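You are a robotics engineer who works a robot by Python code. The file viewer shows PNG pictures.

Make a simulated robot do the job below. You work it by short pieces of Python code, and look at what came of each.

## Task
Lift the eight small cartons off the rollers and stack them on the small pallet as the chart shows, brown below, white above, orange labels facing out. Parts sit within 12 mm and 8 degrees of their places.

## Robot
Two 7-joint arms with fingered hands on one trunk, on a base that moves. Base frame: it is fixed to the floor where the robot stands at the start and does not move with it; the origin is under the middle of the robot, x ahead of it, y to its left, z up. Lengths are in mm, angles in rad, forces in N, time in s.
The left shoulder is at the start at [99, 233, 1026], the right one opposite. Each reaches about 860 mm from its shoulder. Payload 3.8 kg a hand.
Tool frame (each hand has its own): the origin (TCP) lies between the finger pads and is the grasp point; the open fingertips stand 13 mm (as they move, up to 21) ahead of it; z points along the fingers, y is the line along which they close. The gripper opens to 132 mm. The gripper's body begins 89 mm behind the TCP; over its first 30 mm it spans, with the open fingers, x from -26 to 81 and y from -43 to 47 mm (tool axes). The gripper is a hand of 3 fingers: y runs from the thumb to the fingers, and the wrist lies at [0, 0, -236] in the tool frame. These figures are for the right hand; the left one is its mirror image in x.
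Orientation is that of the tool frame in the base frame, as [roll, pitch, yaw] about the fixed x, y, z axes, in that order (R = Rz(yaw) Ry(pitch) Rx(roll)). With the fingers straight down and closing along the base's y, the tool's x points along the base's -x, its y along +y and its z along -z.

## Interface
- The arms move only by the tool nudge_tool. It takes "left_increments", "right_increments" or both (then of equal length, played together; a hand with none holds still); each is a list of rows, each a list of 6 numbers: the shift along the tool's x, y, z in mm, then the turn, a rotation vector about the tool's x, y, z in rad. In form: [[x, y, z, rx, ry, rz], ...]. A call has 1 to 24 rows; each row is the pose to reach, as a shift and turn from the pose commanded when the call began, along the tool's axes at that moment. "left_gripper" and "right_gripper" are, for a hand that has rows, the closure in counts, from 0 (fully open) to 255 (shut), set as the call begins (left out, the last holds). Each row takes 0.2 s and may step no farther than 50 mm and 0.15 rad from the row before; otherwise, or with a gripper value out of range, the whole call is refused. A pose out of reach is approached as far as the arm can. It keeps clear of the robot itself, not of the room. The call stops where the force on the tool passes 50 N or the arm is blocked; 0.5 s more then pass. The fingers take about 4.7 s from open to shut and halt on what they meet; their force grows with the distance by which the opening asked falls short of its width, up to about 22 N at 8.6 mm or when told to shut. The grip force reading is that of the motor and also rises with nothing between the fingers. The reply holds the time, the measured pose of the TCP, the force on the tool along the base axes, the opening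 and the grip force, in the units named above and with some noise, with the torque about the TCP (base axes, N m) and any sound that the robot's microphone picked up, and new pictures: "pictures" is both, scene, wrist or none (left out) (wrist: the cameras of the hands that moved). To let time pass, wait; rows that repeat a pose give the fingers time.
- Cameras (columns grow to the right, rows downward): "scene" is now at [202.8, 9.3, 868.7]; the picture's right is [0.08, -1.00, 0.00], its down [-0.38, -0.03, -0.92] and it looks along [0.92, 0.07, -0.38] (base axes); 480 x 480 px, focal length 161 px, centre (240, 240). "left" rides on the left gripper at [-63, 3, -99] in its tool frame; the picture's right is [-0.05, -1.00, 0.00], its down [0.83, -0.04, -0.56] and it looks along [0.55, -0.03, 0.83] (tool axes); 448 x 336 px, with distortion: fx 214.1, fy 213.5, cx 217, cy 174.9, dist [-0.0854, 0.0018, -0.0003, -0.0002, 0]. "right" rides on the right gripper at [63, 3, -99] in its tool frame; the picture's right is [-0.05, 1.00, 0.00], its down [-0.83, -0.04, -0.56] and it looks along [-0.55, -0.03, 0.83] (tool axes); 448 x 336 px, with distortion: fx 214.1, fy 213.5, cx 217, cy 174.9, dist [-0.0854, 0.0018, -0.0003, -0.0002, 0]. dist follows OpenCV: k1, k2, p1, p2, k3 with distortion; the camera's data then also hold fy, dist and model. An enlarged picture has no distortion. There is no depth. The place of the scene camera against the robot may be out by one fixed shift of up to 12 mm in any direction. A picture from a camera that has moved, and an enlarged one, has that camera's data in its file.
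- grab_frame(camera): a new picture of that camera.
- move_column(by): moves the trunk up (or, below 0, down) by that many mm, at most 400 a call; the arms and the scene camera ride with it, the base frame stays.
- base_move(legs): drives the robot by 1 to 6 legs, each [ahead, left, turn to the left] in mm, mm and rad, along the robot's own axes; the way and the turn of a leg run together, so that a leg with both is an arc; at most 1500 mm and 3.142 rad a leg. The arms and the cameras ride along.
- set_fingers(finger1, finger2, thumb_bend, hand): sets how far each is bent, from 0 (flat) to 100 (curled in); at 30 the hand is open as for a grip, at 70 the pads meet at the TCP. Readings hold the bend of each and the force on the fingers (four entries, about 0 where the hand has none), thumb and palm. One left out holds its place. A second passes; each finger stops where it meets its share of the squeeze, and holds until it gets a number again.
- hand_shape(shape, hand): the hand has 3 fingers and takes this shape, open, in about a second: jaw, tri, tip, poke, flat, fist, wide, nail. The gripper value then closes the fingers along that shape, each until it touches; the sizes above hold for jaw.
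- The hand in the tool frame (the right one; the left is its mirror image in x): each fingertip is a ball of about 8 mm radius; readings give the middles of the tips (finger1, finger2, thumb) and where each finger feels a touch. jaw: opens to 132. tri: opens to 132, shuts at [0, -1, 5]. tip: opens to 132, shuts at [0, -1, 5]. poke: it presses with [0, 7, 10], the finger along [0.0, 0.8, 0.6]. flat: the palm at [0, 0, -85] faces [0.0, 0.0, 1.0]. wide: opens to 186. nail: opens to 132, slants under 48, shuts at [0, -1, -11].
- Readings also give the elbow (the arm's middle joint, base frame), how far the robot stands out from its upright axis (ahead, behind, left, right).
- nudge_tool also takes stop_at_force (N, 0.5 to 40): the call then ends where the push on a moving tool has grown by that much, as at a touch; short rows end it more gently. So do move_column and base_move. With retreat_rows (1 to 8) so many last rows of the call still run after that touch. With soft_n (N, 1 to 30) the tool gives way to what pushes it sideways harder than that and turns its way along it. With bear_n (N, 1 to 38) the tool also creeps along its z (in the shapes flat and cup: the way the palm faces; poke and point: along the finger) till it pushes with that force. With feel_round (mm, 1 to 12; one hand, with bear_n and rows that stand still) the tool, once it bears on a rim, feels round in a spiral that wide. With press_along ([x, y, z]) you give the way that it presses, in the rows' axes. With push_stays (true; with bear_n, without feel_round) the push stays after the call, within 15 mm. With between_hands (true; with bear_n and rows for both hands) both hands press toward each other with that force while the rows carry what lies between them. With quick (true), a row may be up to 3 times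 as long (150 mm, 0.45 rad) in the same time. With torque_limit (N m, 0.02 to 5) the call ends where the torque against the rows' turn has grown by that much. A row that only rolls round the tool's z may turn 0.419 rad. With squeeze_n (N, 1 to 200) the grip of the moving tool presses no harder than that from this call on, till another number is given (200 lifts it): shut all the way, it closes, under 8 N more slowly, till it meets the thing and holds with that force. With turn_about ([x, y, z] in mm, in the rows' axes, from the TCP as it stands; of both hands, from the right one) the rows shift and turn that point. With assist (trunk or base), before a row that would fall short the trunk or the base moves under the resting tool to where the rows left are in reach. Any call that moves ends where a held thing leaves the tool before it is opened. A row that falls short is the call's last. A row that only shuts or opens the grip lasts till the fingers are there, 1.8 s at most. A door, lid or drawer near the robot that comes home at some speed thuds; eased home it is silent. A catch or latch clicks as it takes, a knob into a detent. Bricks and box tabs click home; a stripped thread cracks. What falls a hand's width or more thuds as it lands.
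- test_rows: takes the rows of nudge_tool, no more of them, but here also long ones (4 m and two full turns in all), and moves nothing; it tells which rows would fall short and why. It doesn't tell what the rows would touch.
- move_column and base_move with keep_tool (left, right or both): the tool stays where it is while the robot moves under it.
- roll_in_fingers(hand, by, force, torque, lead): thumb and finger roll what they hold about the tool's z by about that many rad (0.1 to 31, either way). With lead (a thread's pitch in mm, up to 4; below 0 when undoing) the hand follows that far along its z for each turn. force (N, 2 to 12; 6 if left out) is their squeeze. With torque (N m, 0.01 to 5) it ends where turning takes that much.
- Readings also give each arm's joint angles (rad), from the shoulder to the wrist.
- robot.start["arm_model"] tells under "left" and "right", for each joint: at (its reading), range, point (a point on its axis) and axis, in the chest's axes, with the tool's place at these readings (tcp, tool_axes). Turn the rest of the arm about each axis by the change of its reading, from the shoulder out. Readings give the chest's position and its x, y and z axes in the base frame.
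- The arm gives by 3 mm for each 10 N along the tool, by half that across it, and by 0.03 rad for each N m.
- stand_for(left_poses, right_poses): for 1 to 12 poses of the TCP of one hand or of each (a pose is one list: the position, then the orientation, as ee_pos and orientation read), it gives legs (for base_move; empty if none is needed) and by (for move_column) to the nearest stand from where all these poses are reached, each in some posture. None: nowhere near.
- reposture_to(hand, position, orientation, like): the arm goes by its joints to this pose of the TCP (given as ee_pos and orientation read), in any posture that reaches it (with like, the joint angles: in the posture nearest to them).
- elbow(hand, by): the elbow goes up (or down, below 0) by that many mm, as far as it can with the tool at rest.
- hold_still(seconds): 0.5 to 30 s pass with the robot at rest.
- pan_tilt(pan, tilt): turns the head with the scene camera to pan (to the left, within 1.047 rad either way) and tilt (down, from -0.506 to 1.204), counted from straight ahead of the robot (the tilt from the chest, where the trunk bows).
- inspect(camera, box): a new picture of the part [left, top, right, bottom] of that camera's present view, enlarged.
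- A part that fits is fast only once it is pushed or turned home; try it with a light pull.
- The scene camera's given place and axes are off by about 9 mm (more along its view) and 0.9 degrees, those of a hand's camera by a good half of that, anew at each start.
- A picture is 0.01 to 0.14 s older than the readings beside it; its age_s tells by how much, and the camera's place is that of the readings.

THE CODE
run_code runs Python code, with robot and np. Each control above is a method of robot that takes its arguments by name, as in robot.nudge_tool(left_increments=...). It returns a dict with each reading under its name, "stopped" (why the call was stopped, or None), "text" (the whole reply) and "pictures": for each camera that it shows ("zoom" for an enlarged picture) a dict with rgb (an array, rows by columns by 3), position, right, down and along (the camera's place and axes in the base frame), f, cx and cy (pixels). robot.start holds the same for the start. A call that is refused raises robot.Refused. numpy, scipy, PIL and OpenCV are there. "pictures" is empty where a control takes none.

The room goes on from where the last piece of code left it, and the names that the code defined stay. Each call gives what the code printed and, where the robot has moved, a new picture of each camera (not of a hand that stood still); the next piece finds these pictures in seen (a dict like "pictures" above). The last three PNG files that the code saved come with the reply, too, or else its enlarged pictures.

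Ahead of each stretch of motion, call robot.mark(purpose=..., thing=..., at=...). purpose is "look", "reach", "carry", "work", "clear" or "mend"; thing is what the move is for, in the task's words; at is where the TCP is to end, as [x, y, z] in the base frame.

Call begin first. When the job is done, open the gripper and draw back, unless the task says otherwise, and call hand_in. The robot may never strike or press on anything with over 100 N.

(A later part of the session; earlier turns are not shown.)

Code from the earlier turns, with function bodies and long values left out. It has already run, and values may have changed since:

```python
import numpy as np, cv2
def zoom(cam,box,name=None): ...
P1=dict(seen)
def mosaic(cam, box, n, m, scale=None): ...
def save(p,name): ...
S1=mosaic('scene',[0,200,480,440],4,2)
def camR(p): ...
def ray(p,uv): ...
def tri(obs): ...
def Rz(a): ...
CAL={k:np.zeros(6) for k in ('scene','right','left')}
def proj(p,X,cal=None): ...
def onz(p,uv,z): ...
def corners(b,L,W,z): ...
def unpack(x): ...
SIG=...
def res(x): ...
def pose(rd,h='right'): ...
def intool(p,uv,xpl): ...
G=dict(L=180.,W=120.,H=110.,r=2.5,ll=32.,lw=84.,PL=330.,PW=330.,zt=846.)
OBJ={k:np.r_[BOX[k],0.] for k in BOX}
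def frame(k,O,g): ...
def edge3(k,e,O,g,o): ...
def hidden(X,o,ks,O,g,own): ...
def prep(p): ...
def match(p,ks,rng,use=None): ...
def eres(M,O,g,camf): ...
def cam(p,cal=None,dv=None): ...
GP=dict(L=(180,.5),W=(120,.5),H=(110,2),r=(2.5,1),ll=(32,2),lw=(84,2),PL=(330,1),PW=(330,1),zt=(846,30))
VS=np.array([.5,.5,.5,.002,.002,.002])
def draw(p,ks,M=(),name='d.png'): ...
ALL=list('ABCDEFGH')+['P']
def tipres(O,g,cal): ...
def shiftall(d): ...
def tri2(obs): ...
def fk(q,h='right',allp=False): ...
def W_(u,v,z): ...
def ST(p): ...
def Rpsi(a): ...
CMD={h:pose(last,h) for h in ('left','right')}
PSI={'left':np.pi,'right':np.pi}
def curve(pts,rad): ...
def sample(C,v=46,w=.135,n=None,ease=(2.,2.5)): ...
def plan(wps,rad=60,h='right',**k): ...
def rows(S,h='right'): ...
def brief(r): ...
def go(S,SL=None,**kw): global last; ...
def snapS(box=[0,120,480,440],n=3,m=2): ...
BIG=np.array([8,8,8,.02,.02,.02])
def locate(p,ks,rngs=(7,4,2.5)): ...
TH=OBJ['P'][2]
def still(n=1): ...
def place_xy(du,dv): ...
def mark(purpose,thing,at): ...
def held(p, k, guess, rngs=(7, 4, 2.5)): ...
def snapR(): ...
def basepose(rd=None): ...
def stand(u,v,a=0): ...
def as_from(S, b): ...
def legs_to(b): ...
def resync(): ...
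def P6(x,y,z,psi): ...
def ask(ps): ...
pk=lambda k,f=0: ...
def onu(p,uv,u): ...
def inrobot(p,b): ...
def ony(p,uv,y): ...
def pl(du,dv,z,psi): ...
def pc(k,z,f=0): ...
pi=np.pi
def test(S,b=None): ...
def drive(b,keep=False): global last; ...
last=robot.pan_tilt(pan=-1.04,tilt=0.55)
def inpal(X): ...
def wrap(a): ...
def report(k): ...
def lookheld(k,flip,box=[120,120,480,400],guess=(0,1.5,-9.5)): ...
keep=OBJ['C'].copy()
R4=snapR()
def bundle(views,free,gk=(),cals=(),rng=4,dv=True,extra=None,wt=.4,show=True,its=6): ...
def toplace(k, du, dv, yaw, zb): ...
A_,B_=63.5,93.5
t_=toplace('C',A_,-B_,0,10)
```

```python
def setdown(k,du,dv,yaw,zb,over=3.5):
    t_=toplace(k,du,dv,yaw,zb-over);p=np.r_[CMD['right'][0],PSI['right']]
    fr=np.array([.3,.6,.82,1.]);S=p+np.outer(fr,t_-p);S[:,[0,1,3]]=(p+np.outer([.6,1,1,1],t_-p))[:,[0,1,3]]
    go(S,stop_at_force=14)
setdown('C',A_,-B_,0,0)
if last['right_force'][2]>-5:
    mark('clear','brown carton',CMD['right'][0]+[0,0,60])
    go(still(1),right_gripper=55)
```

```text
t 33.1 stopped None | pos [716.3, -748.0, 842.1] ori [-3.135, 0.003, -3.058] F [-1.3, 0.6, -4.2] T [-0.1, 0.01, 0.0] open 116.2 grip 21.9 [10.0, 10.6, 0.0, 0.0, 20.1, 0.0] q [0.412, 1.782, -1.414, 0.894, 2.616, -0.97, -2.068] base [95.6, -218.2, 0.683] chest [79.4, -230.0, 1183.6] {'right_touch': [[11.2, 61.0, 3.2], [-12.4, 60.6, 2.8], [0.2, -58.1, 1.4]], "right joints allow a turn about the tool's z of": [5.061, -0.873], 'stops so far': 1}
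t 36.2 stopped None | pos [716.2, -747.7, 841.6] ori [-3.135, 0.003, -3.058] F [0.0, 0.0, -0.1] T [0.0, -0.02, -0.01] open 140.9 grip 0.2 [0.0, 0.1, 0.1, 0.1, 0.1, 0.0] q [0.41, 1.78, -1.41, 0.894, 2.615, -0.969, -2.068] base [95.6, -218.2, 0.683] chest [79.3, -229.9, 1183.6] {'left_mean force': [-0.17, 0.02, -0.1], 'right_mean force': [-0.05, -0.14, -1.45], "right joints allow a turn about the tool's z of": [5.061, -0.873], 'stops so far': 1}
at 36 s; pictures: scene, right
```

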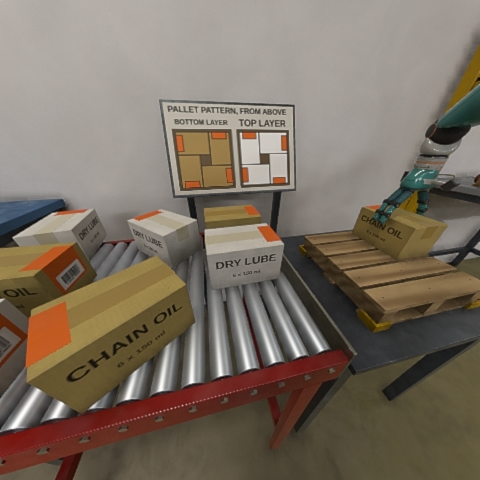

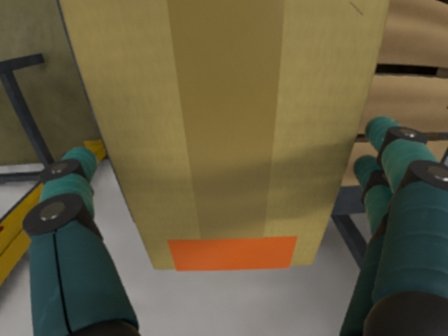

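```python
OFF=np.array([4.,3.])
def over(k,dz,f=0):
    a=OBJ[k][2]+f
    return np.r_[OBJ[k][:2]+OFF,G['zt']+dz,a]
def settle(k,layer=0): OBJ[k]=np.r_[OBJ[k][:3],OBJ['P'][3]+110*layer]
settle('C')
mark('reach','brown carton',over('B',-11))
p=np.r_[CMD['right'][0],PSI['right']]
S=plan([p+[0,0,85,0],over('B',75),over('B',35)],rad=[(50,100),(100,35)])
print(len(S),test(S));print(S[:5])
go(S,right_gripper=55)
def lookall(freek,box=[0,120,480,440],n=3,m=2,name='b.png',ks=None,rngs=(5,3,2)):
    p=snapS(box,n,m);p['vs']=BIG
    for rng in rngs: M,s=bundle([(p,ks or ALL)],{k:[0,1,2] for k in freek},rng=rng,show=rng==2)
    print('scene dv world',p['R']@p['dv'][:3],p['R']@p['dv'][3:])
    for k in freek: report(k)
    if name: draw(p,ks or ALL,M,name)
    return p
def aim(k,f=0,name='a.png'):
    # where the hand camera sees carton k, in the frame of the readings
    p=snapR();p['vs']=np.array([8,8,8,.004,.004,.004]);cam(p);p['dv']=np.r_[p['R'].T@np.r_[-OFF,0],0,0,0]
    for rng in (5,3,2): M,s=bundle([(p,ALL)],{},rng=rng,show=rng==2)
    o1,R1_=cam(p);o0,R0_=cam(p,None,np.zeros(6));T=R0_@R1_.T
    c,R=frame(k,OBJ,G);c=o0+T@(c-o1);R=T@R;tp,tR=pose(last)
    print('hand cam: centre',c,'minus model',c-frame(k,OBJ,G)[0],'in tool',tR.T@(c-tp),'yaw',wrap(np.arctan2(R[1,0],R[0,0])+f-np.arctan2(tR[1,0],tR[0,0])))
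    if name: draw(p,ALL,M,name)
    return np.r_[CMD['right'][0]+(c-tp),PSI['right']+wrap(np.arctan2(R[1,0],R[0,0])+f-np.arctan2(tR[1,0],tR[0,0]))],p
S8=lookall(['C']);g_,R5=aim('B');print(g_)
```

```text
21 every row is in reach
[[ 717.653 -748.706  853.071    3.221]
 [ 716.763 -745.911  888.402    3.218]
 [ 706.112 -712.475  915.633    3.176]
 [ 692.391 -669.401  922.89     3.121]
 [ 678.461 -625.67   923.566    3.066]]
t 40.9 stopped None | pos [476.9, 11.5, 886.3] ori [3.141, 0.002, 2.266] F [0.1, 0.0, 0.1] T [0.01, -0.01, -0.01] open 140.9 grip 0.1 [0.1, 0.0, 0.0, 0.1, 0.0, 0.0] q [1.244, 0.606, -1.035, 1.677, 1.264, -1.696, 1.22] base [95.6, -218.2, 0.683] chest [79.2, -230.1, 1183.7] {"right joints allow a turn about the tool's z of": [1.92, -4.189], 'stops so far': 1}
n 941 median 0.26 >2: 0.02
scene dv world [-3.111 -1.999  0.116] [ 0.001 -0.    -0.   ]
C in pallet: top [ 61.7 -93.1 110. ] bottom [ 61.7 -93.1   0. ] yaw -0.36 tilt []
n 401 median 0.44 >2: 0.05
hand cam: centre [470.721   4.489 852.799] minus model [-1.946 -0.335  0.129] in tool [-1.359 -9.256 33.499] yaw 0.001965143398435565
[470.488   0.812 854.168   2.268]
at 41 s; pictures: scene, right, b.png, a.png
```

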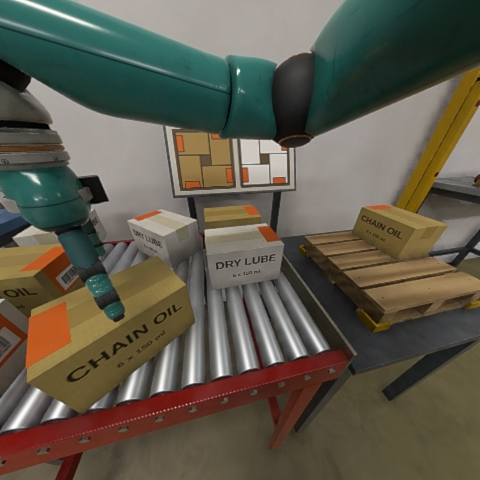

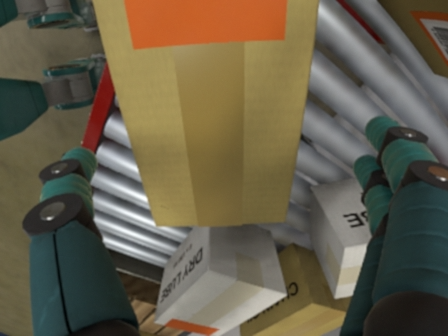

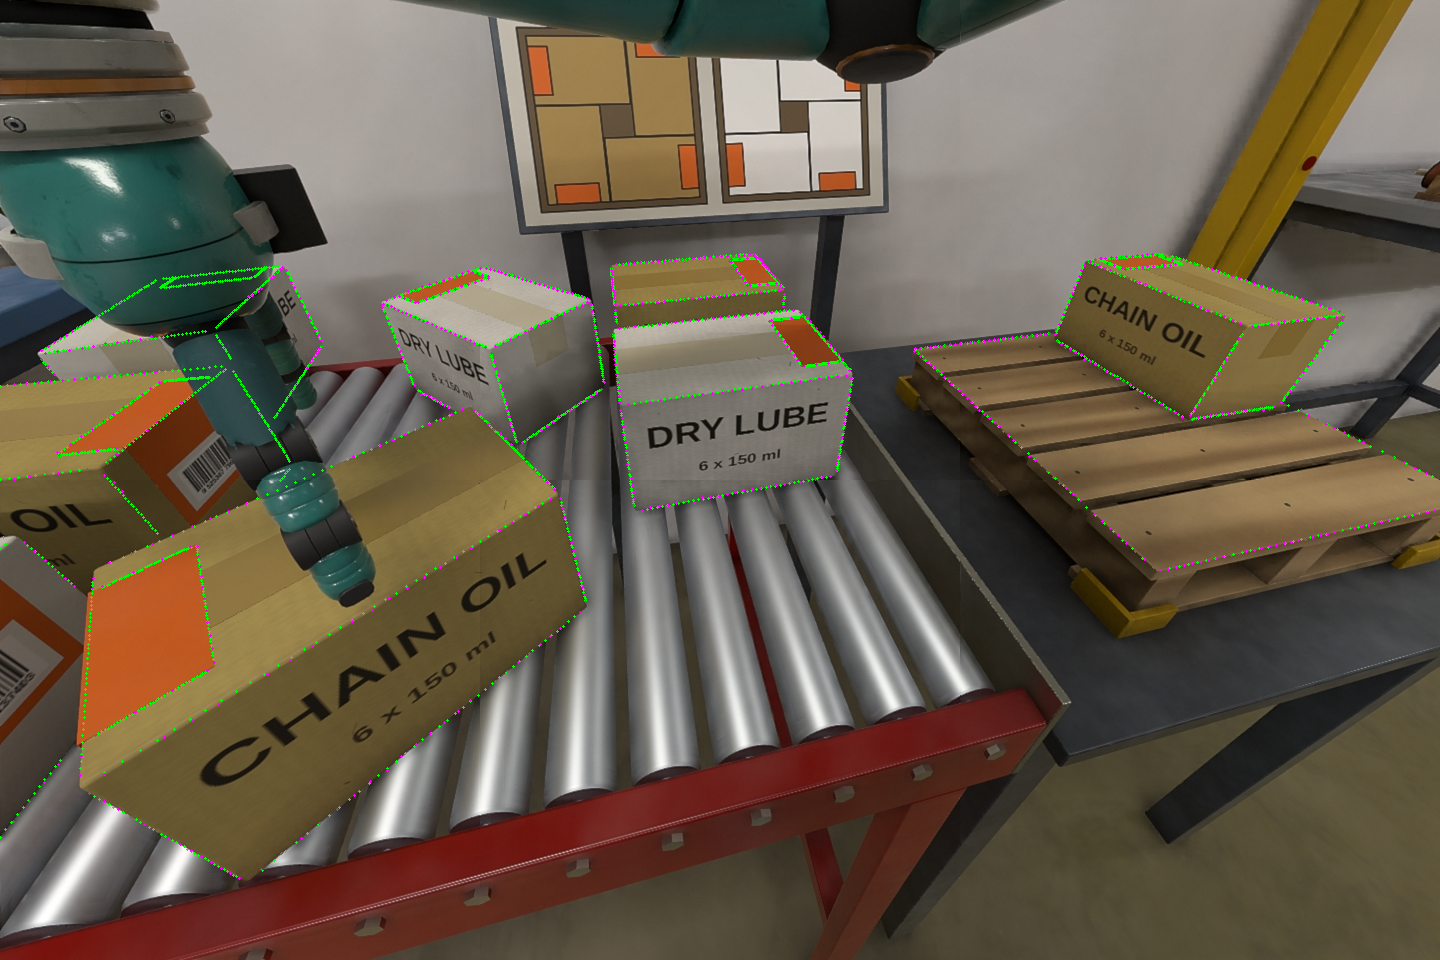

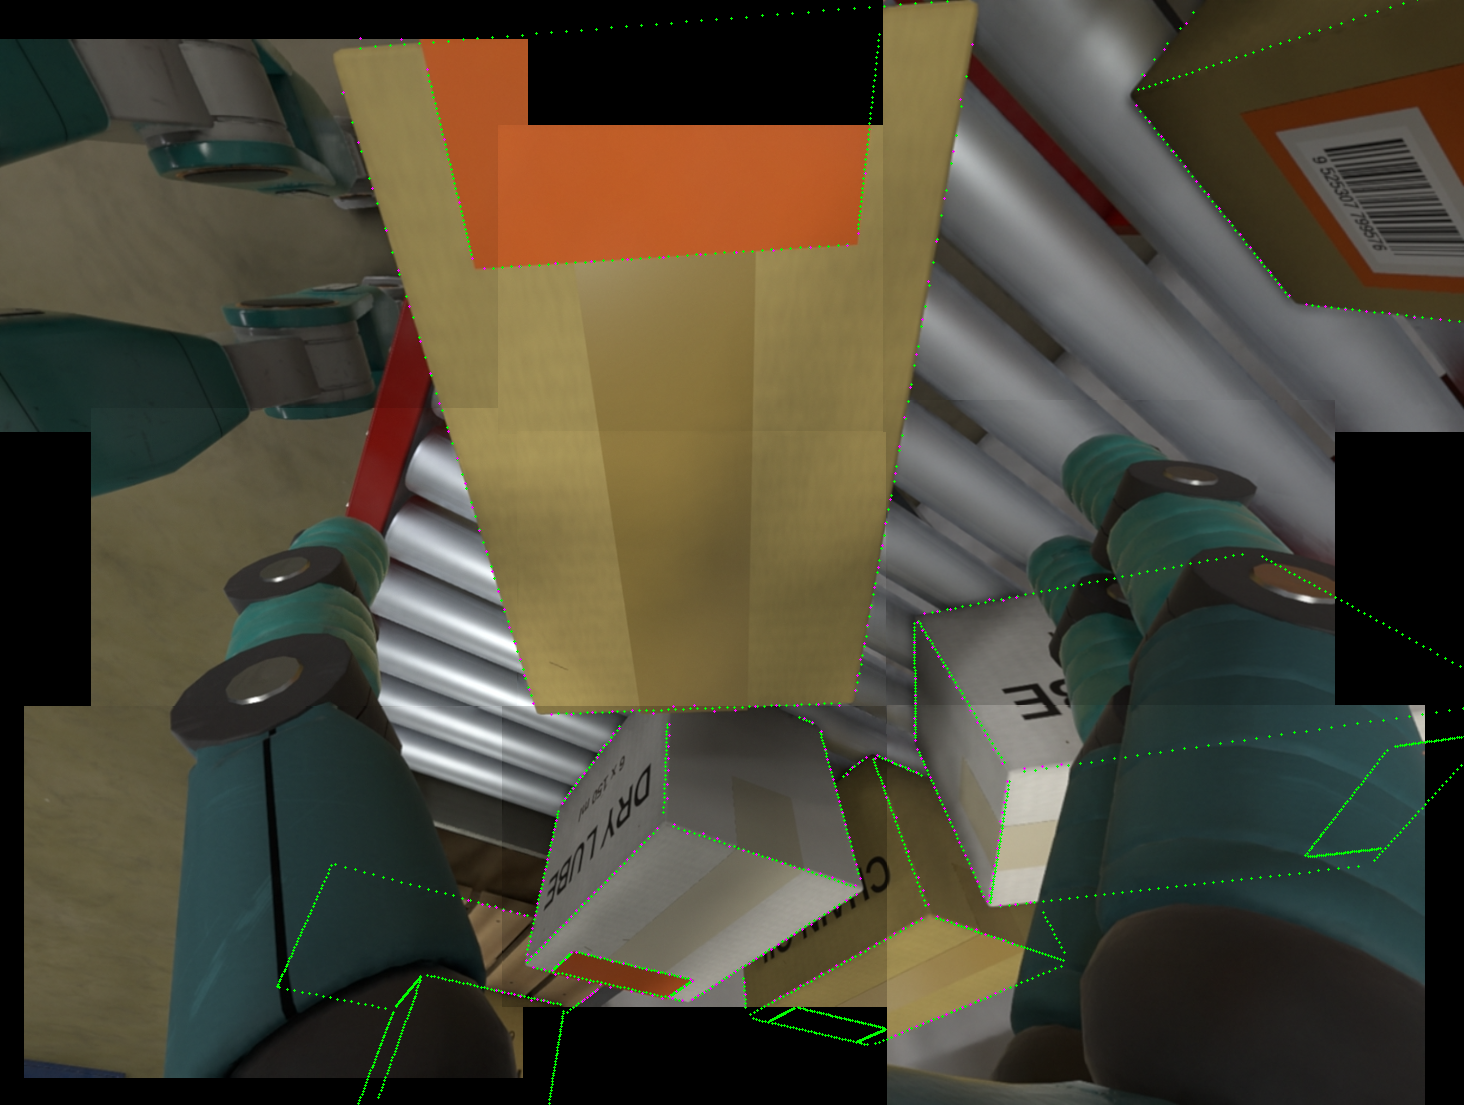

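```python
OFF=np.zeros(2)
def grasp(t_):
    p=np.r_[CMD['right'][0],PSI['right']];t_=np.array(t_,float)
    S=p+np.outer([.2,.5,.82,1],t_-p);S[:,[0,1,3]]=(p+np.outer([.7,1,1,1],t_-p))[:,[0,1,3]]
    go(S)
    if last['stopped'] or abs(last['right_force'][2])>4: return False
    go(still(1),right_gripper=255)
    return 112<last['right_opening']<121 and last['right_finger_force']>15
print(grasp([469.5,2.3,G['zt']-11.5,2.268]))
```

```text
t 42.0 stopped None | pos [468.7, 4.3, 840.1] ori [3.141, 0.0, 2.266] F [0.4, -1.2, 0.0] T [-0.02, 0.0, -0.01] open 140.9 grip 0.0 [0.0, 0.0, 0.0, 0.0, 0.0, 0.0] q [1.173, 0.588, -1.08, 1.676, 1.189, -1.632, 1.22] base [95.6, -218.2, 0.683] chest [79.1, -230.0, 1183.7] {"right joints allow a turn about the tool's z of": [1.92, -4.189], 'stops so far': 1}
t 44.3 stopped None | pos [469.7, 3.6, 841.6] ori [-3.141, 0.0, 2.266] F [2.3, 1.1, 1.3] T [-0.11, 0.1, 0.0] open 117.8 grip 22.1 [10.4, 9.9, 0.0, 0.0, 18.9, 0.1] q [1.173, 0.588, -1.079, 1.674, 1.192, -1.632, 1.218] base [95.6, -218.2, 0.683] chest [79.1, -230.0, 1183.7] {'left_mean force': [0.04, -0.12, 0.12], 'right_mean force': [0.35, 0.29, 0.09], 'right_touch': [[11.7, 61.4, 1.7], [-11.6, 61.4, 2.4], [0.4, -56.4, 3.3]], "right joints allow a turn about the tool's z of": [1.92, -4.189], 'stops so far': 1}
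True
at 44 s; pictures: scene, right
```

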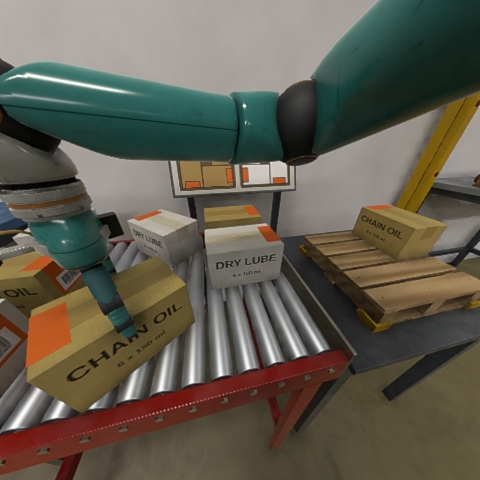

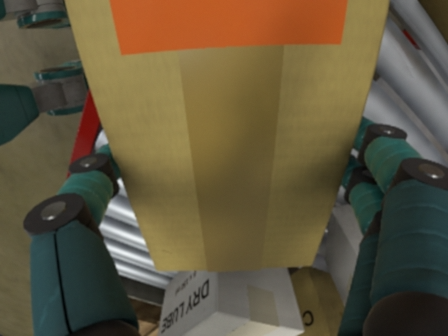

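```python
def sep(c1,a1,h1,z1,c2,a2,h2,z2):
    best=-1e9;R1_=Rz(a1)[:2,:2];R2_=Rz(a2)[:2,:2]
    for n in list(R1_.T)+list(R2_.T):
        best=max(best,abs(n@(np.array(c1)-c2))-abs(n@R1_)@h1-abs(n@R2_)@h2)
    dz=max(z1[0]-z2[1],z2[0]-z1[1])
    return np.hypot(max(best,0),max(dz,0)) if max(best,dz)>0 else max(best,dz)
def clearance(S,heldk=None,op=141):
    S=np.vstack([np.r_[CMD['right'][0],PSI['right']],S]);t=np.linspace(0,len(S)-1,len(S)*6)
    S=np.stack([np.interp(t,np.arange(len(S)),S[:,i]) for i in range(4)],1)
    ob={k:(OBJ[k][:2],OBJ[k][2],np.array([90,60]),(G['zt']+OBJ[k][3]-110,G['zt']+OBJ[k][3])) for k in 'ABCDEFGH' if k!=heldk}
    ob['plate']=(W_(640,-406,0)[:2],TH,np.array([300,4]),(600,766));ob['chart']=(W_(1010,-320,0)[:2],TH,np.array([100,270]),(860,1250));ob['blue']=(W_(800,900,0)[:2],TH,np.array([365,480]),(700,850))
    ob['pal']=(OBJ['P'][:2],TH,np.array([165,165]),(600,742))
    out={}
    for s in S:
        y=np.array([np.sin(s[3]),-np.cos(s[3])])
        parts=[(s[:2]+y*(op/2+10),s[3],np.array([24,10]),(s[2]-13,s[2]+60)),(s[:2]-y*(op/2+10),s[3],np.array([12,10]),(s[2]-13,s[2]+60)),(s[:2],s[3],np.array([85,55]),(s[2]+80,s[2]+280))]
        if heldk: parts.append((s[:2],s[3],np.array([90,60]),(s[2]-101,s[2]+10)))
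        for k,o in ob.items(): out[k]=min(out.get(k,1e9),min(sep(*q,*o) for q in parts))
    return {k:round(float(v),1) for k,v in out.items() if v<60}
def here(): return np.r_[CMD['right'][0],PSI['right']]
ZP=G['zt']+OBJ['P'][3]-10   # TCP height with a carton standing on the pallet
mark('carry','brown carton',pl(B_,A_,ZP,pi/2))
S=plan([here()+[0,0,148,0],pl(B_,A_+45,990,pi/2),pl(B_,A_+14,ZP+24,pi/2)],rad=[(70,60),(60,70)],v=40)
print(len(S),clearance(S,'B'),test(S[::2]))
```

```text
23 {'A': 58.1, 'C': 20.4, 'E': 35.2, 'H': 56.0, 'pal': 22.9} every row is in reach
at 44 s; pictures: scene
```

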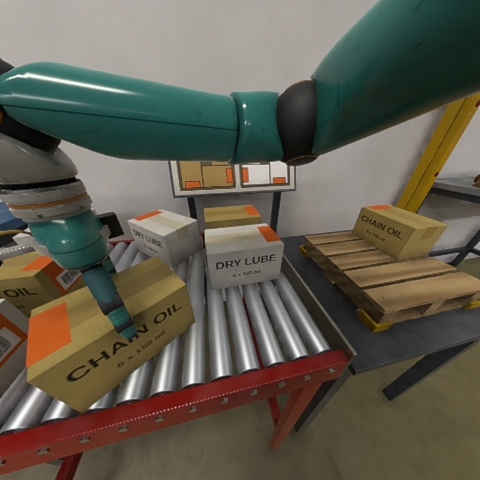

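```python
go(S)
S9=lookheld('B',0)
```

```text
t 50.0 stopped None | pos [728.2, -572.2, 869.7] ori [3.139, 0.002, 1.653] F [0.5, 0.5, -11.1] T [0.02, 0.04, -0.05] open 116.8 grip 21.7 [9.8, 10.5, 0.1, 0.0, 20.5, 0.0] q [0.559, 1.885, -1.143, 1.431, 2.058, -0.963, 0.222] base [95.6, -218.2, 0.683] chest [80.4, -230.4, 1183.1] {'right_touch': [[10.6, 61.6, 2.9], [-11.4, 61.2, 2.6], [0.3, -57.9, 2.1]], "right joints allow a turn about the tool's z of": [2.793, -3.142], 'stops so far': 1}
n 779 median 0.21 >2: 0.02
dv world [-3.382 -2.564  0.278] [ 0.002 -0.     0.001] | top centre in tool [-4.305 -0.098 -8.22 ] yaw off -0.002831802854910137
B in pallet: top [ 93.2  77.  136.1] bottom [93.8 78.  26.1] yaw 89.6 tilt [-0.31 -0.52]
at 50 s; pictures: scene, right, b.png
```

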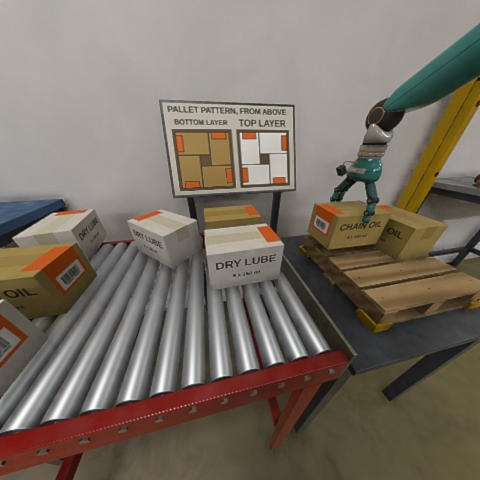

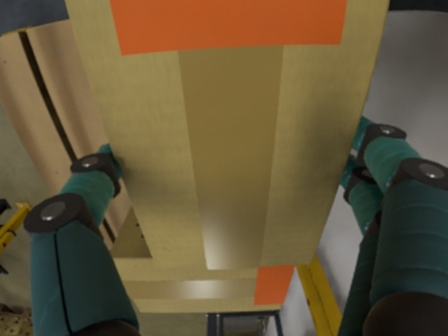

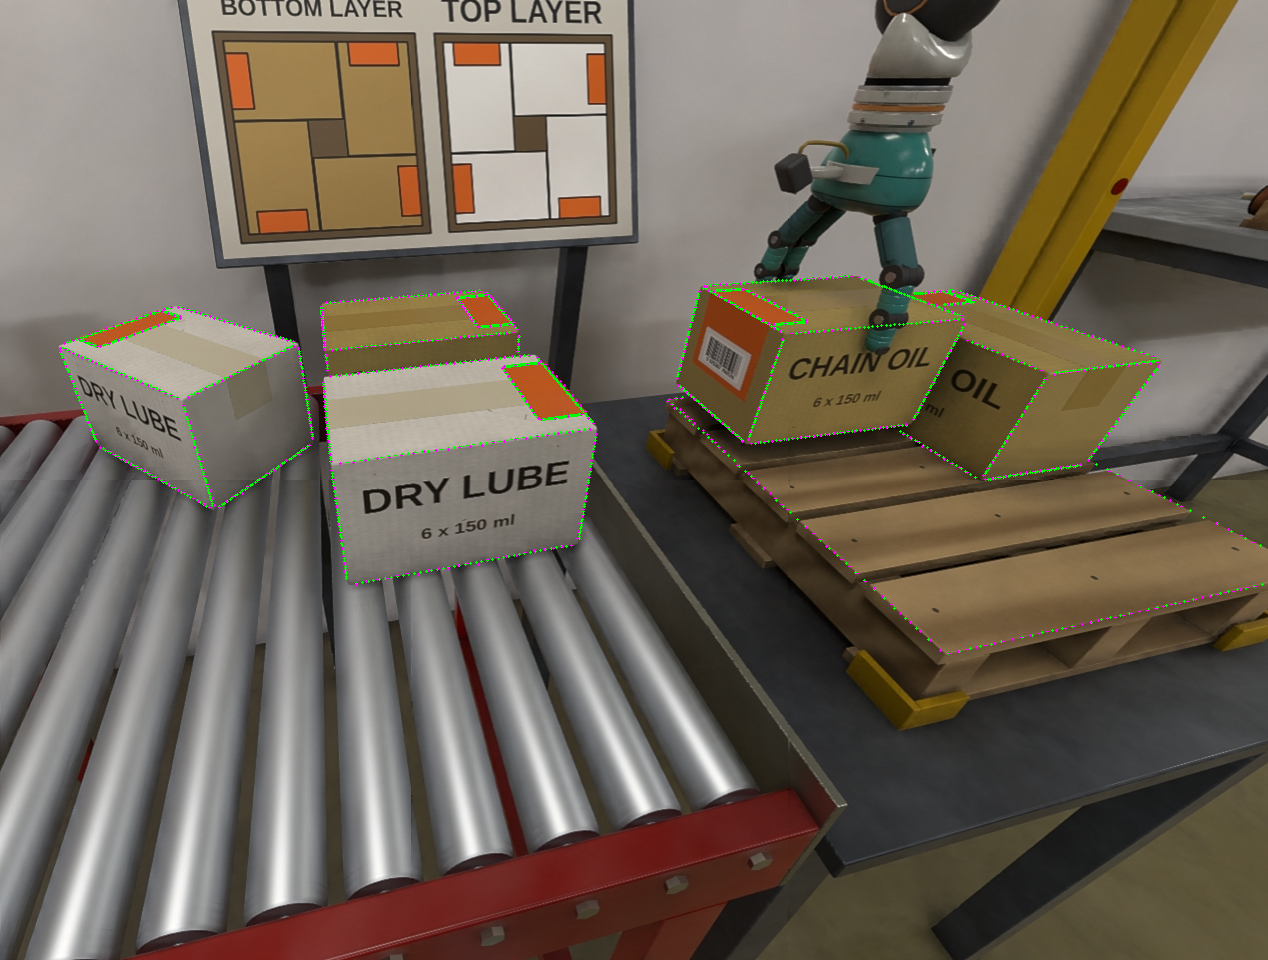

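```python
def setdown(k,du,dv,yaw,zb,over=4.,thing='brown carton',opn=55):
    t_=toplace(k,du,dv,yaw,zb-over);p=here()
    S=p+np.outer([.08,.2,.36,.54,.72,.88,1.],t_-p);S[:,[0,1,3]]=(p+np.outer([.28,.58,.85,1,1,1,1],t_-p))[:,[0,1,3]]
    go(S,stop_at_force=14)
    if last['right_force'][2]>-6.5 and abs(last['right_ee_pos'][2]-(ZP+zb))<6:
        mark('clear',thing,CMD['right'][0]+[0,0,60])
        go(still(1),right_gripper=opn);return True
    return False
print(setdown('B',B_,A_,pi/2,0))
```

```text
t 51.9 stopped None | pos [729.2, -588.1, 841.8] ori [-3.14, 0.003, 1.661] F [1.2, 1.0, 0.2] T [-0.02, 0.22, -0.03] open 116.7 grip 21.6 [10.2, 10.6, 0.1, 0.0, 19.8, 0.1] q [0.52, 1.833, -1.168, 1.358, 2.087, -0.922, 0.147] base [95.6, -218.2, 0.683] chest [79.9, -229.8, 1184.3] {'right_touch': [[11.1, 61.0, 2.8], [-11.6, 61.2, 3.2], [-0.1, -56.8, 2.2]], "right joints allow a turn about the tool's z of": [2.793, -3.142], 'stops so far': 1}
t 55.0 stopped None | pos [728.3, -589.0, 843.3] ori [3.135, 0.003, 1.664] F [0.5, 0.6, 0.5] T [-0.01, -0.01, 0.0] open 143.7 grip 0.1 [0.0, 0.0, 0.0, 0.1, 0.0, 0.1] q [0.517, 1.84, -1.166, 1.368, 2.087, -0.913, 0.148] base [95.6, -218.2, 0.683] chest [79.7, -229.7, 1184.2] {'left_mean force': [-0.02, -0.11, -0.03], 'right_mean force': [-0.34, 0.25, -1.03], "right joints allow a turn about the tool's z of": [2.793, -3.142], 'stops so far': 1}
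True
at 55 s; pictures: scene, right, left
```

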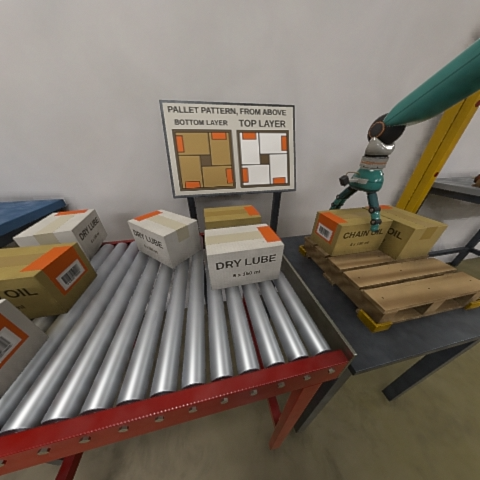

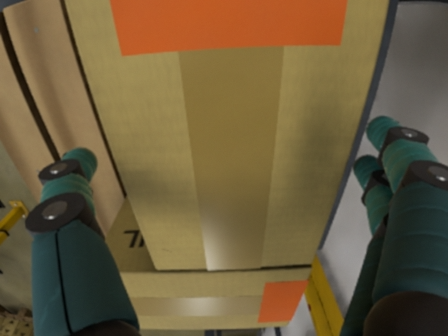

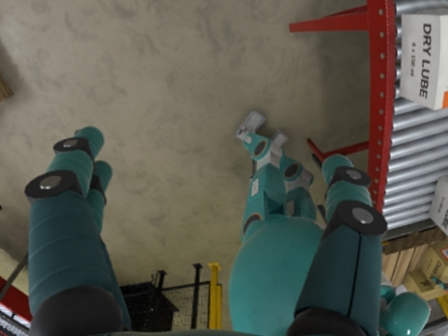

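```python
OBJ['B'][:2]=place_xy(B_,A_);settle('B')
a=dict(P1['scene'],cam='scene');b=dict(seen['scene'],cam='scene')
print('chart top',ST(tri2([(a,(250,147)),(b,(160,100))])[0]),ST(tri2([(a,(364,148)),(b,(295,104))])[0]),'bottom',ST(tri2([(S1,(998,87)),(S8,(521,233))])[0]),ST(tri2([(S1,(1454,85)),(S8,(888,211))])[0]))
mark('reach','brown carton',over('H',-11))
S=plan([here()+[0,0,72,0],over('H',62,pi),over('H',32,pi)],rad=[(38,90),(90,28)])
cl=clearance(S);print(len(S),cl,test(S))
if min(cl.values())>7:
    go(S)
    S10=lookall(['C','B']);g_,R6=aim('H',pi);print(g_)
```

```text
chart top [1045.443  -66.578 1184.389] [1020.251 -564.315 1180.147] bottom [925.063 -65.525 873.071] [ 917.789 -577.922  875.301]
13 {'B': 9.9, 'E': 26.8, 'H': 21.7, 'chart': 37.2} every row is in reach
t 58.8 stopped None | pos [800.1, -199.5, 885.6] ori [3.135, -0.004, 1.671] F [0.1, 0.3, 1.0] T [-0.02, -0.01, -0.01] open 143.7 grip 0.1 [0.0, 0.0, 0.0, 0.0, 0.0, 0.1] q [1.199, 1.044, -1.011, 0.991, 1.452, -1.491, 0.754] base [95.6, -218.2, 0.683] chest [80.2, -229.5, 1183.8] {"right joints allow a turn about the tool's z of": [2.269, -3.665], 'stops so far': 1}
n 1061 median 0.27 >2: 0.02
scene dv world [-2.985 -1.906  0.436] [ 0.001  0.001 -0.   ]
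C in pallet: top [ 62.  -93.9 110. ] bottom [ 62.  -93.9   0. ] yaw -0.44 tilt []
B in pallet: top [ 90.1  60.6 110. ] bottom [90.1 60.6  0. ] yaw 90.08 tilt []
n 325 median 0.47 >2: 0.09
hand cam: centre [ 803.027 -196.819  853.357] minus model [1.047 2.515 0.687] in tool [ 2.246  2.968 32.273] yaw 0.003349594820099
[ 804.907 -196.653  852.426    1.68 ]
at 59 s; pictures: scene, right, b.png, a.png
```

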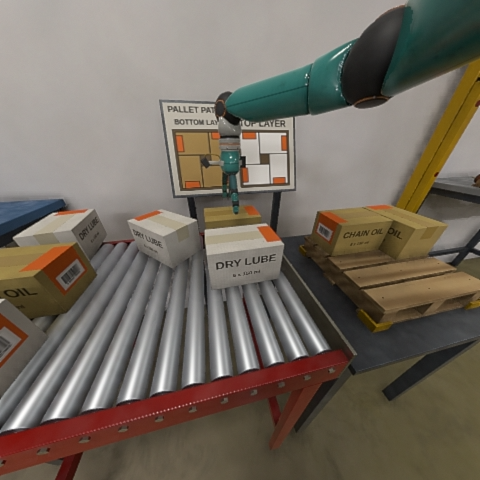

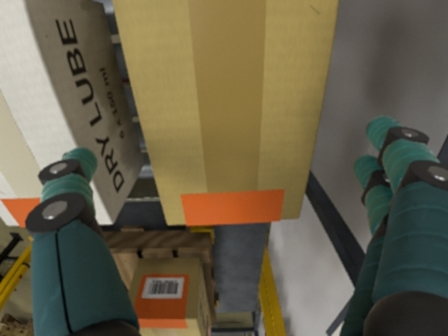

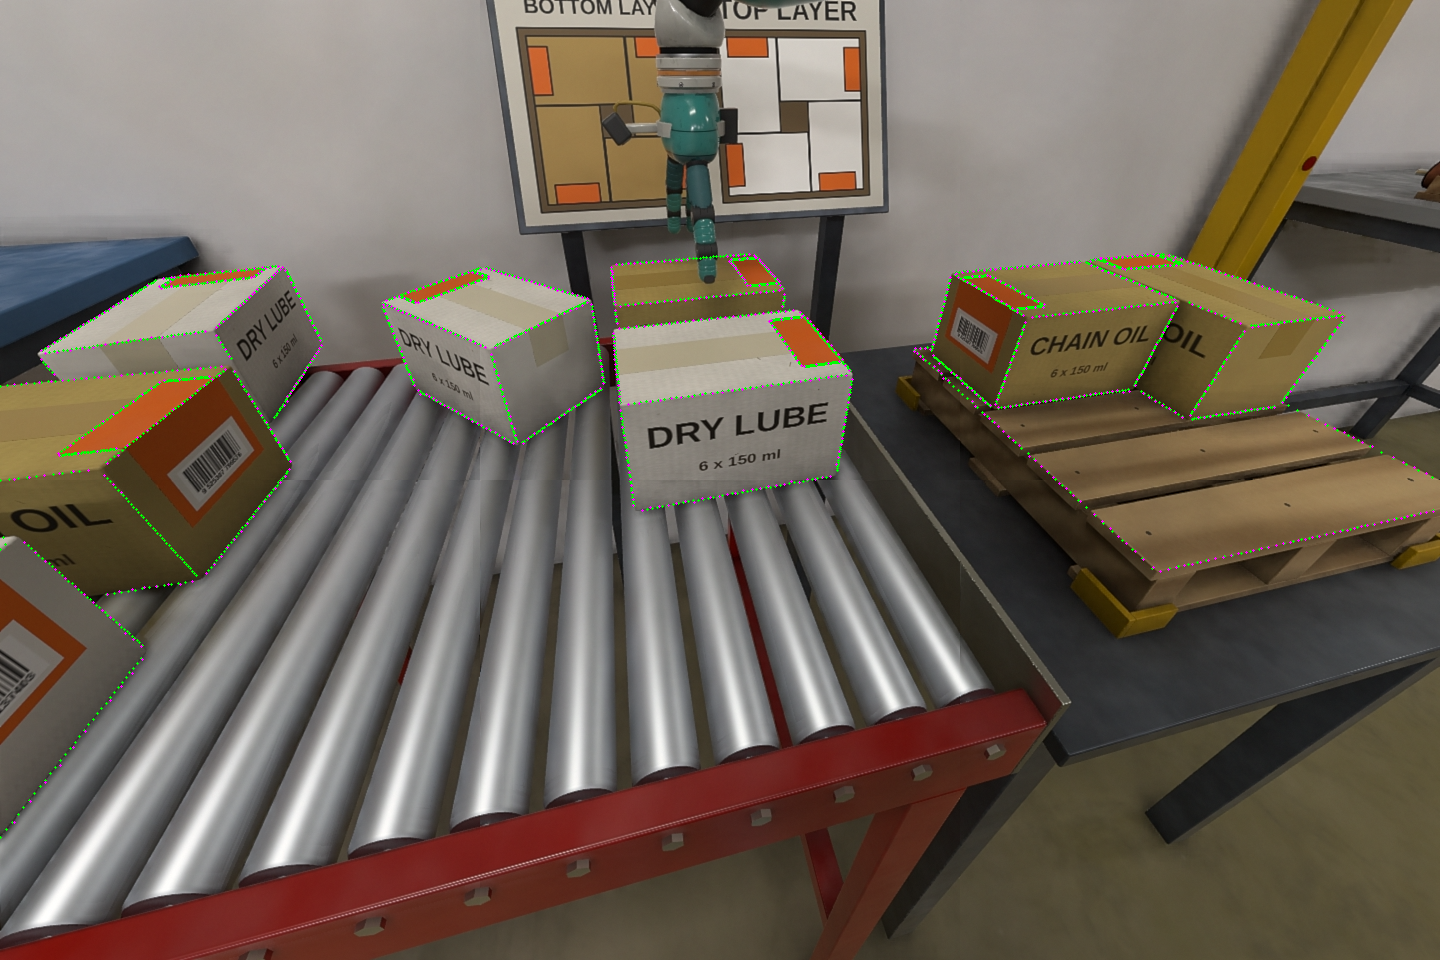

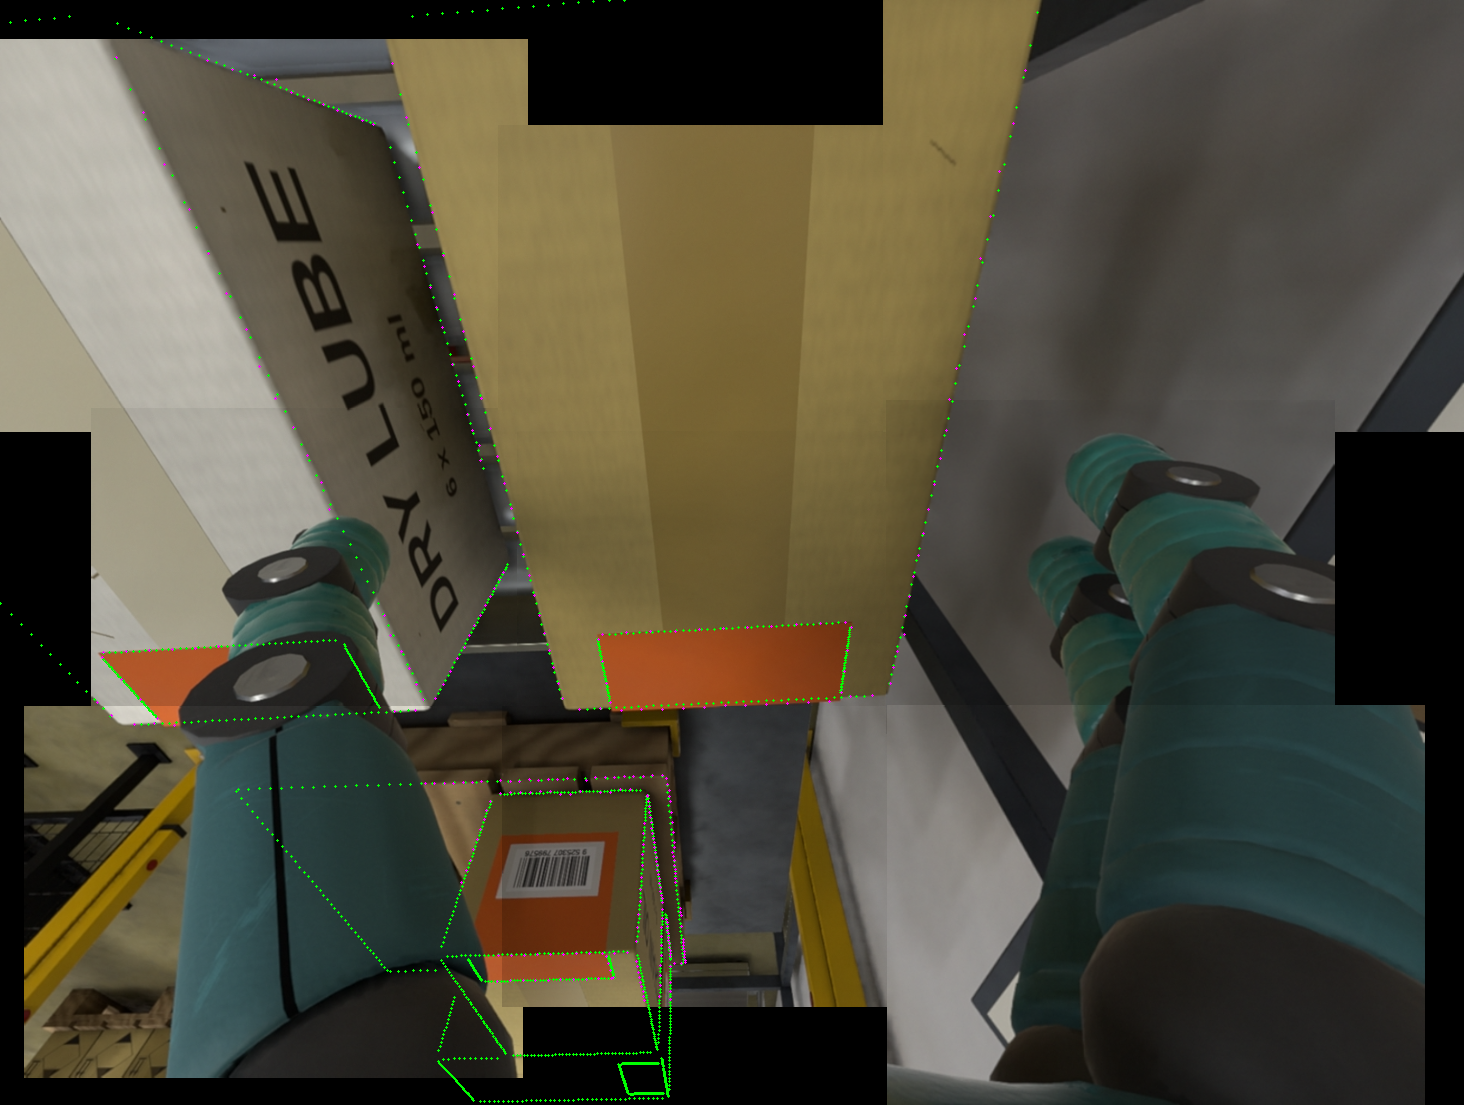

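```python
ok=grasp([803,-197.5,G['zt']-11.5,1.678]);print(ok)
if ok:
    mark('carry','brown carton',pl(-A_,B_,ZP,0))
    S=plan([here()+[0,0,148,0],pl(-A_-25,B_+15,990,0),pl(-A_-15,B_,ZP+22,0)],rad=[(50,50),(40,60)],v=40)
    cl=clearance(S,'H',118);ts=test(S[::2]);print(len(S),cl,ts)
    if min(cl.values())>14 and ts.startswith('every'):
        go(S);S11=lookheld('H',pi)
```

```text
t 60.1 stopped None | pos [801.4, -198.3, 841.8] ori [3.135, -0.004, 1.671] F [-0.6, 0.4, -0.4] T [-0.02, -0.01, -0.01] open 143.7 grip 0.2 [0.1, 0.1, 0.1, 0.1, 0.0, 0.1] q [1.15, 0.983, -1.014, 0.916, 1.426, -1.419, 0.723] base [95.6, -218.2, 0.683] chest [80.1, -229.5, 1183.8] {"right joints allow a turn about the tool's z of": [2.269, -3.665], 'stops so far': 1}
t 62.4 stopped None | pos [801.8, -197.8, 842.8] ori [3.137, -0.004, 1.674] F [1.0, -0.6, 1.7] T [-0.02, 0.12, 0.0] open 117.0 grip 22.0 [10.4, 10.1, 0.1, 0.0, 19.5, 0.0] q [1.154, 0.979, -1.014, 0.909, 1.428, -1.422, 0.717] base [95.6, -218.2, 0.683] chest [80.1, -229.4, 1183.9] {'left_mean force': [0.0, -0.04, -0.2], 'right_mean force': [0.52, 0.34, 0.27], 'right_touch': [[10.7, 60.6, 3.0], [-12.1, 60.5, 2.7], [0.5, -56.7, 3.3]], "right joints allow a turn about the tool's z of": [2.269, -3.665], 'stops so far': 1}
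True
20 {'B': 18.4, 'C': 47.7, 'E': 31.7, 'G': 20.7, 'plate': 44.8, 'chart': 47.5, 'pal': 20.9} every row is in reach
t 67.6 stopped None | pos [556.5, -572.8, 866.3] ori [-3.141, -0.006, 0.086] F [0.3, 0.3, -11.3] T [0.03, 0.03, -0.05] open 116.2 grip 21.6 [10.1, 10.4, 0.0, 0.1, 20.5, 0.0] q [0.679, 2.255, -1.573, 2.121, 1.866, -0.552, 2.039] base [95.6, -218.2, 0.683] chest [80.1, -230.3, 1184.2] {'right_touch': [[10.5, 61.3, 2.9], [-12.5, 60.7, 2.8], [-0.2, -57.3, 1.9]], "right joints allow a turn about the tool's z of": [1.745, -5.061], 'stops so far': 1}
n 687 median 0.26 >2: 0.02
dv world [-3.571 -2.421  0.161] [ 0.002 -0.001  0.001] | top centre in tool [-3.902  2.998 -8.599] yaw off 0.005729832707177529
H in pallet: top [-81.8  92.5 133. ] bottom [-81.6  93.1  23. ] yaw -179.69 tilt [-0.29  0.11]
at 68 s; pictures: scene, right, b.png
```

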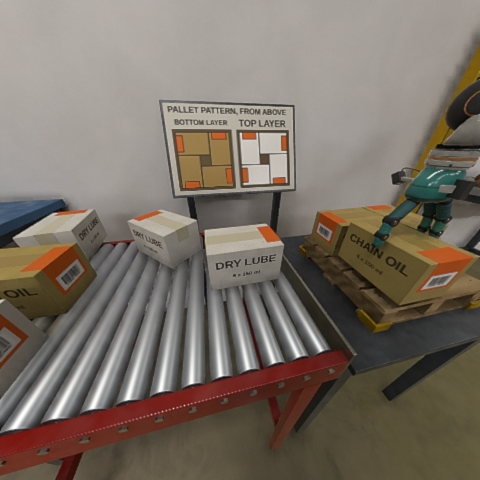

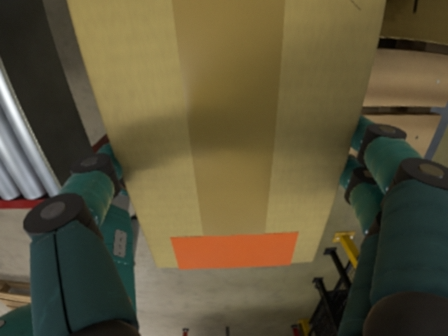

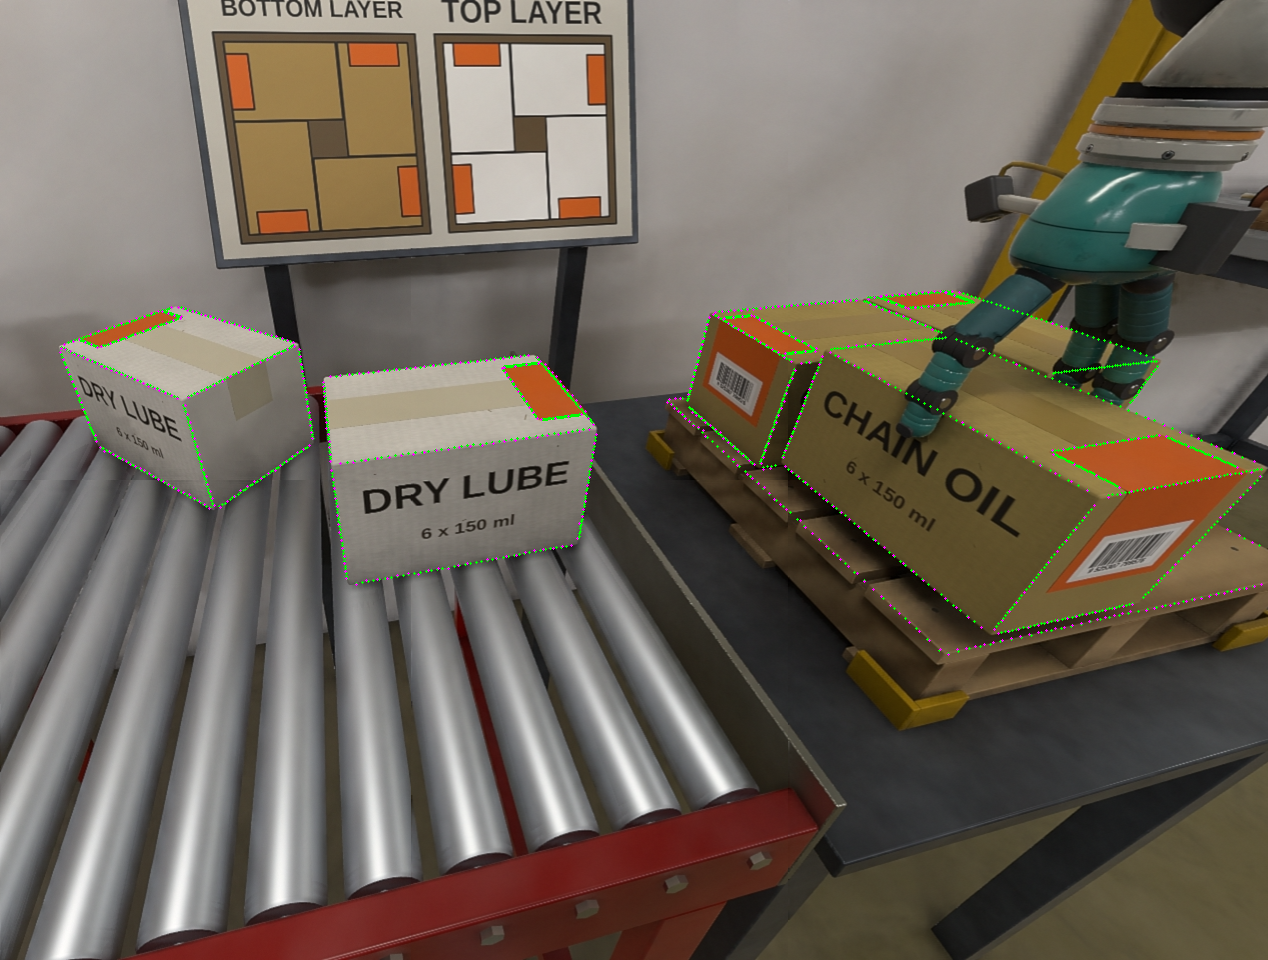

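```python
print(setdown('H',-64,93.5,pi,0,over=3))
OBJ['H'][:2]=place_xy(-64,93.5);settle('H')
S12=lookall(['C','B','H'])
```

```text
t 69.4 stopped None | pos [570.3, -570.9, 842.6] ori [-3.141, -0.004, 0.078] F [-0.9, 0.3, -1.6] T [-0.04, 0.02, -0.01] open 115.9 grip 22.5 [9.8, 10.1, 0.0, 0.0, 20.8, 0.0] q [0.661, 2.162, -1.567, 2.049, 1.836, -0.534, 2.082] base [95.6, -218.2, 0.683] chest [79.6, -229.7, 1184.3] {'right_touch': [[11.1, 61.7, 2.4], [-12.2, 60.9, 2.2], [0.5, -57.9, 2.1]], "right joints allow a turn about the tool's z of": [0.873, -5.061], 'stops so far': 1}
t 72.2 stopped None | pos [572.2, -570.6, 843.7] ori [-3.141, -0.004, 0.078] F [-0.4, -0.3, 0.0] T [-0.04, 0.01, -0.05] open 142.4 grip 0.1 [0.1, 0.0, 0.1, 0.0, 0.1, 0.1] q [0.661, 2.164, -1.567, 2.047, 1.84, -0.534, 2.077] base [95.6, -218.2, 0.683] chest [79.7, -229.8, 1184.2] {'left_mean force': [0.14, -0.05, -0.02], 'right_mean force': [-0.32, 0.24, -1.26], "right joints allow a turn about the tool's z of": [0.873, -5.061], 'stops so far': 1}
True
n 950 median 0.3 >2: 0.02
scene dv world [-2.84  -2.101  0.498] [ 0.001  0.001 -0.   ]
C in pallet: top [ 61.4 -92.8 110. ] bottom [ 61.4 -92.8   0. ] yaw -0.24 tilt []
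B in pallet: top [ 88.7  61.8 110. ] bottom [88.7 61.8  0. ] yaw 90.29 tilt []
H in pallet: top [-66.1  93.8 110. ] bottom [-66.1  93.8   0. ] yaw 179.52 tilt []
at 72 s; pictures: scene, right, left, b.png
```

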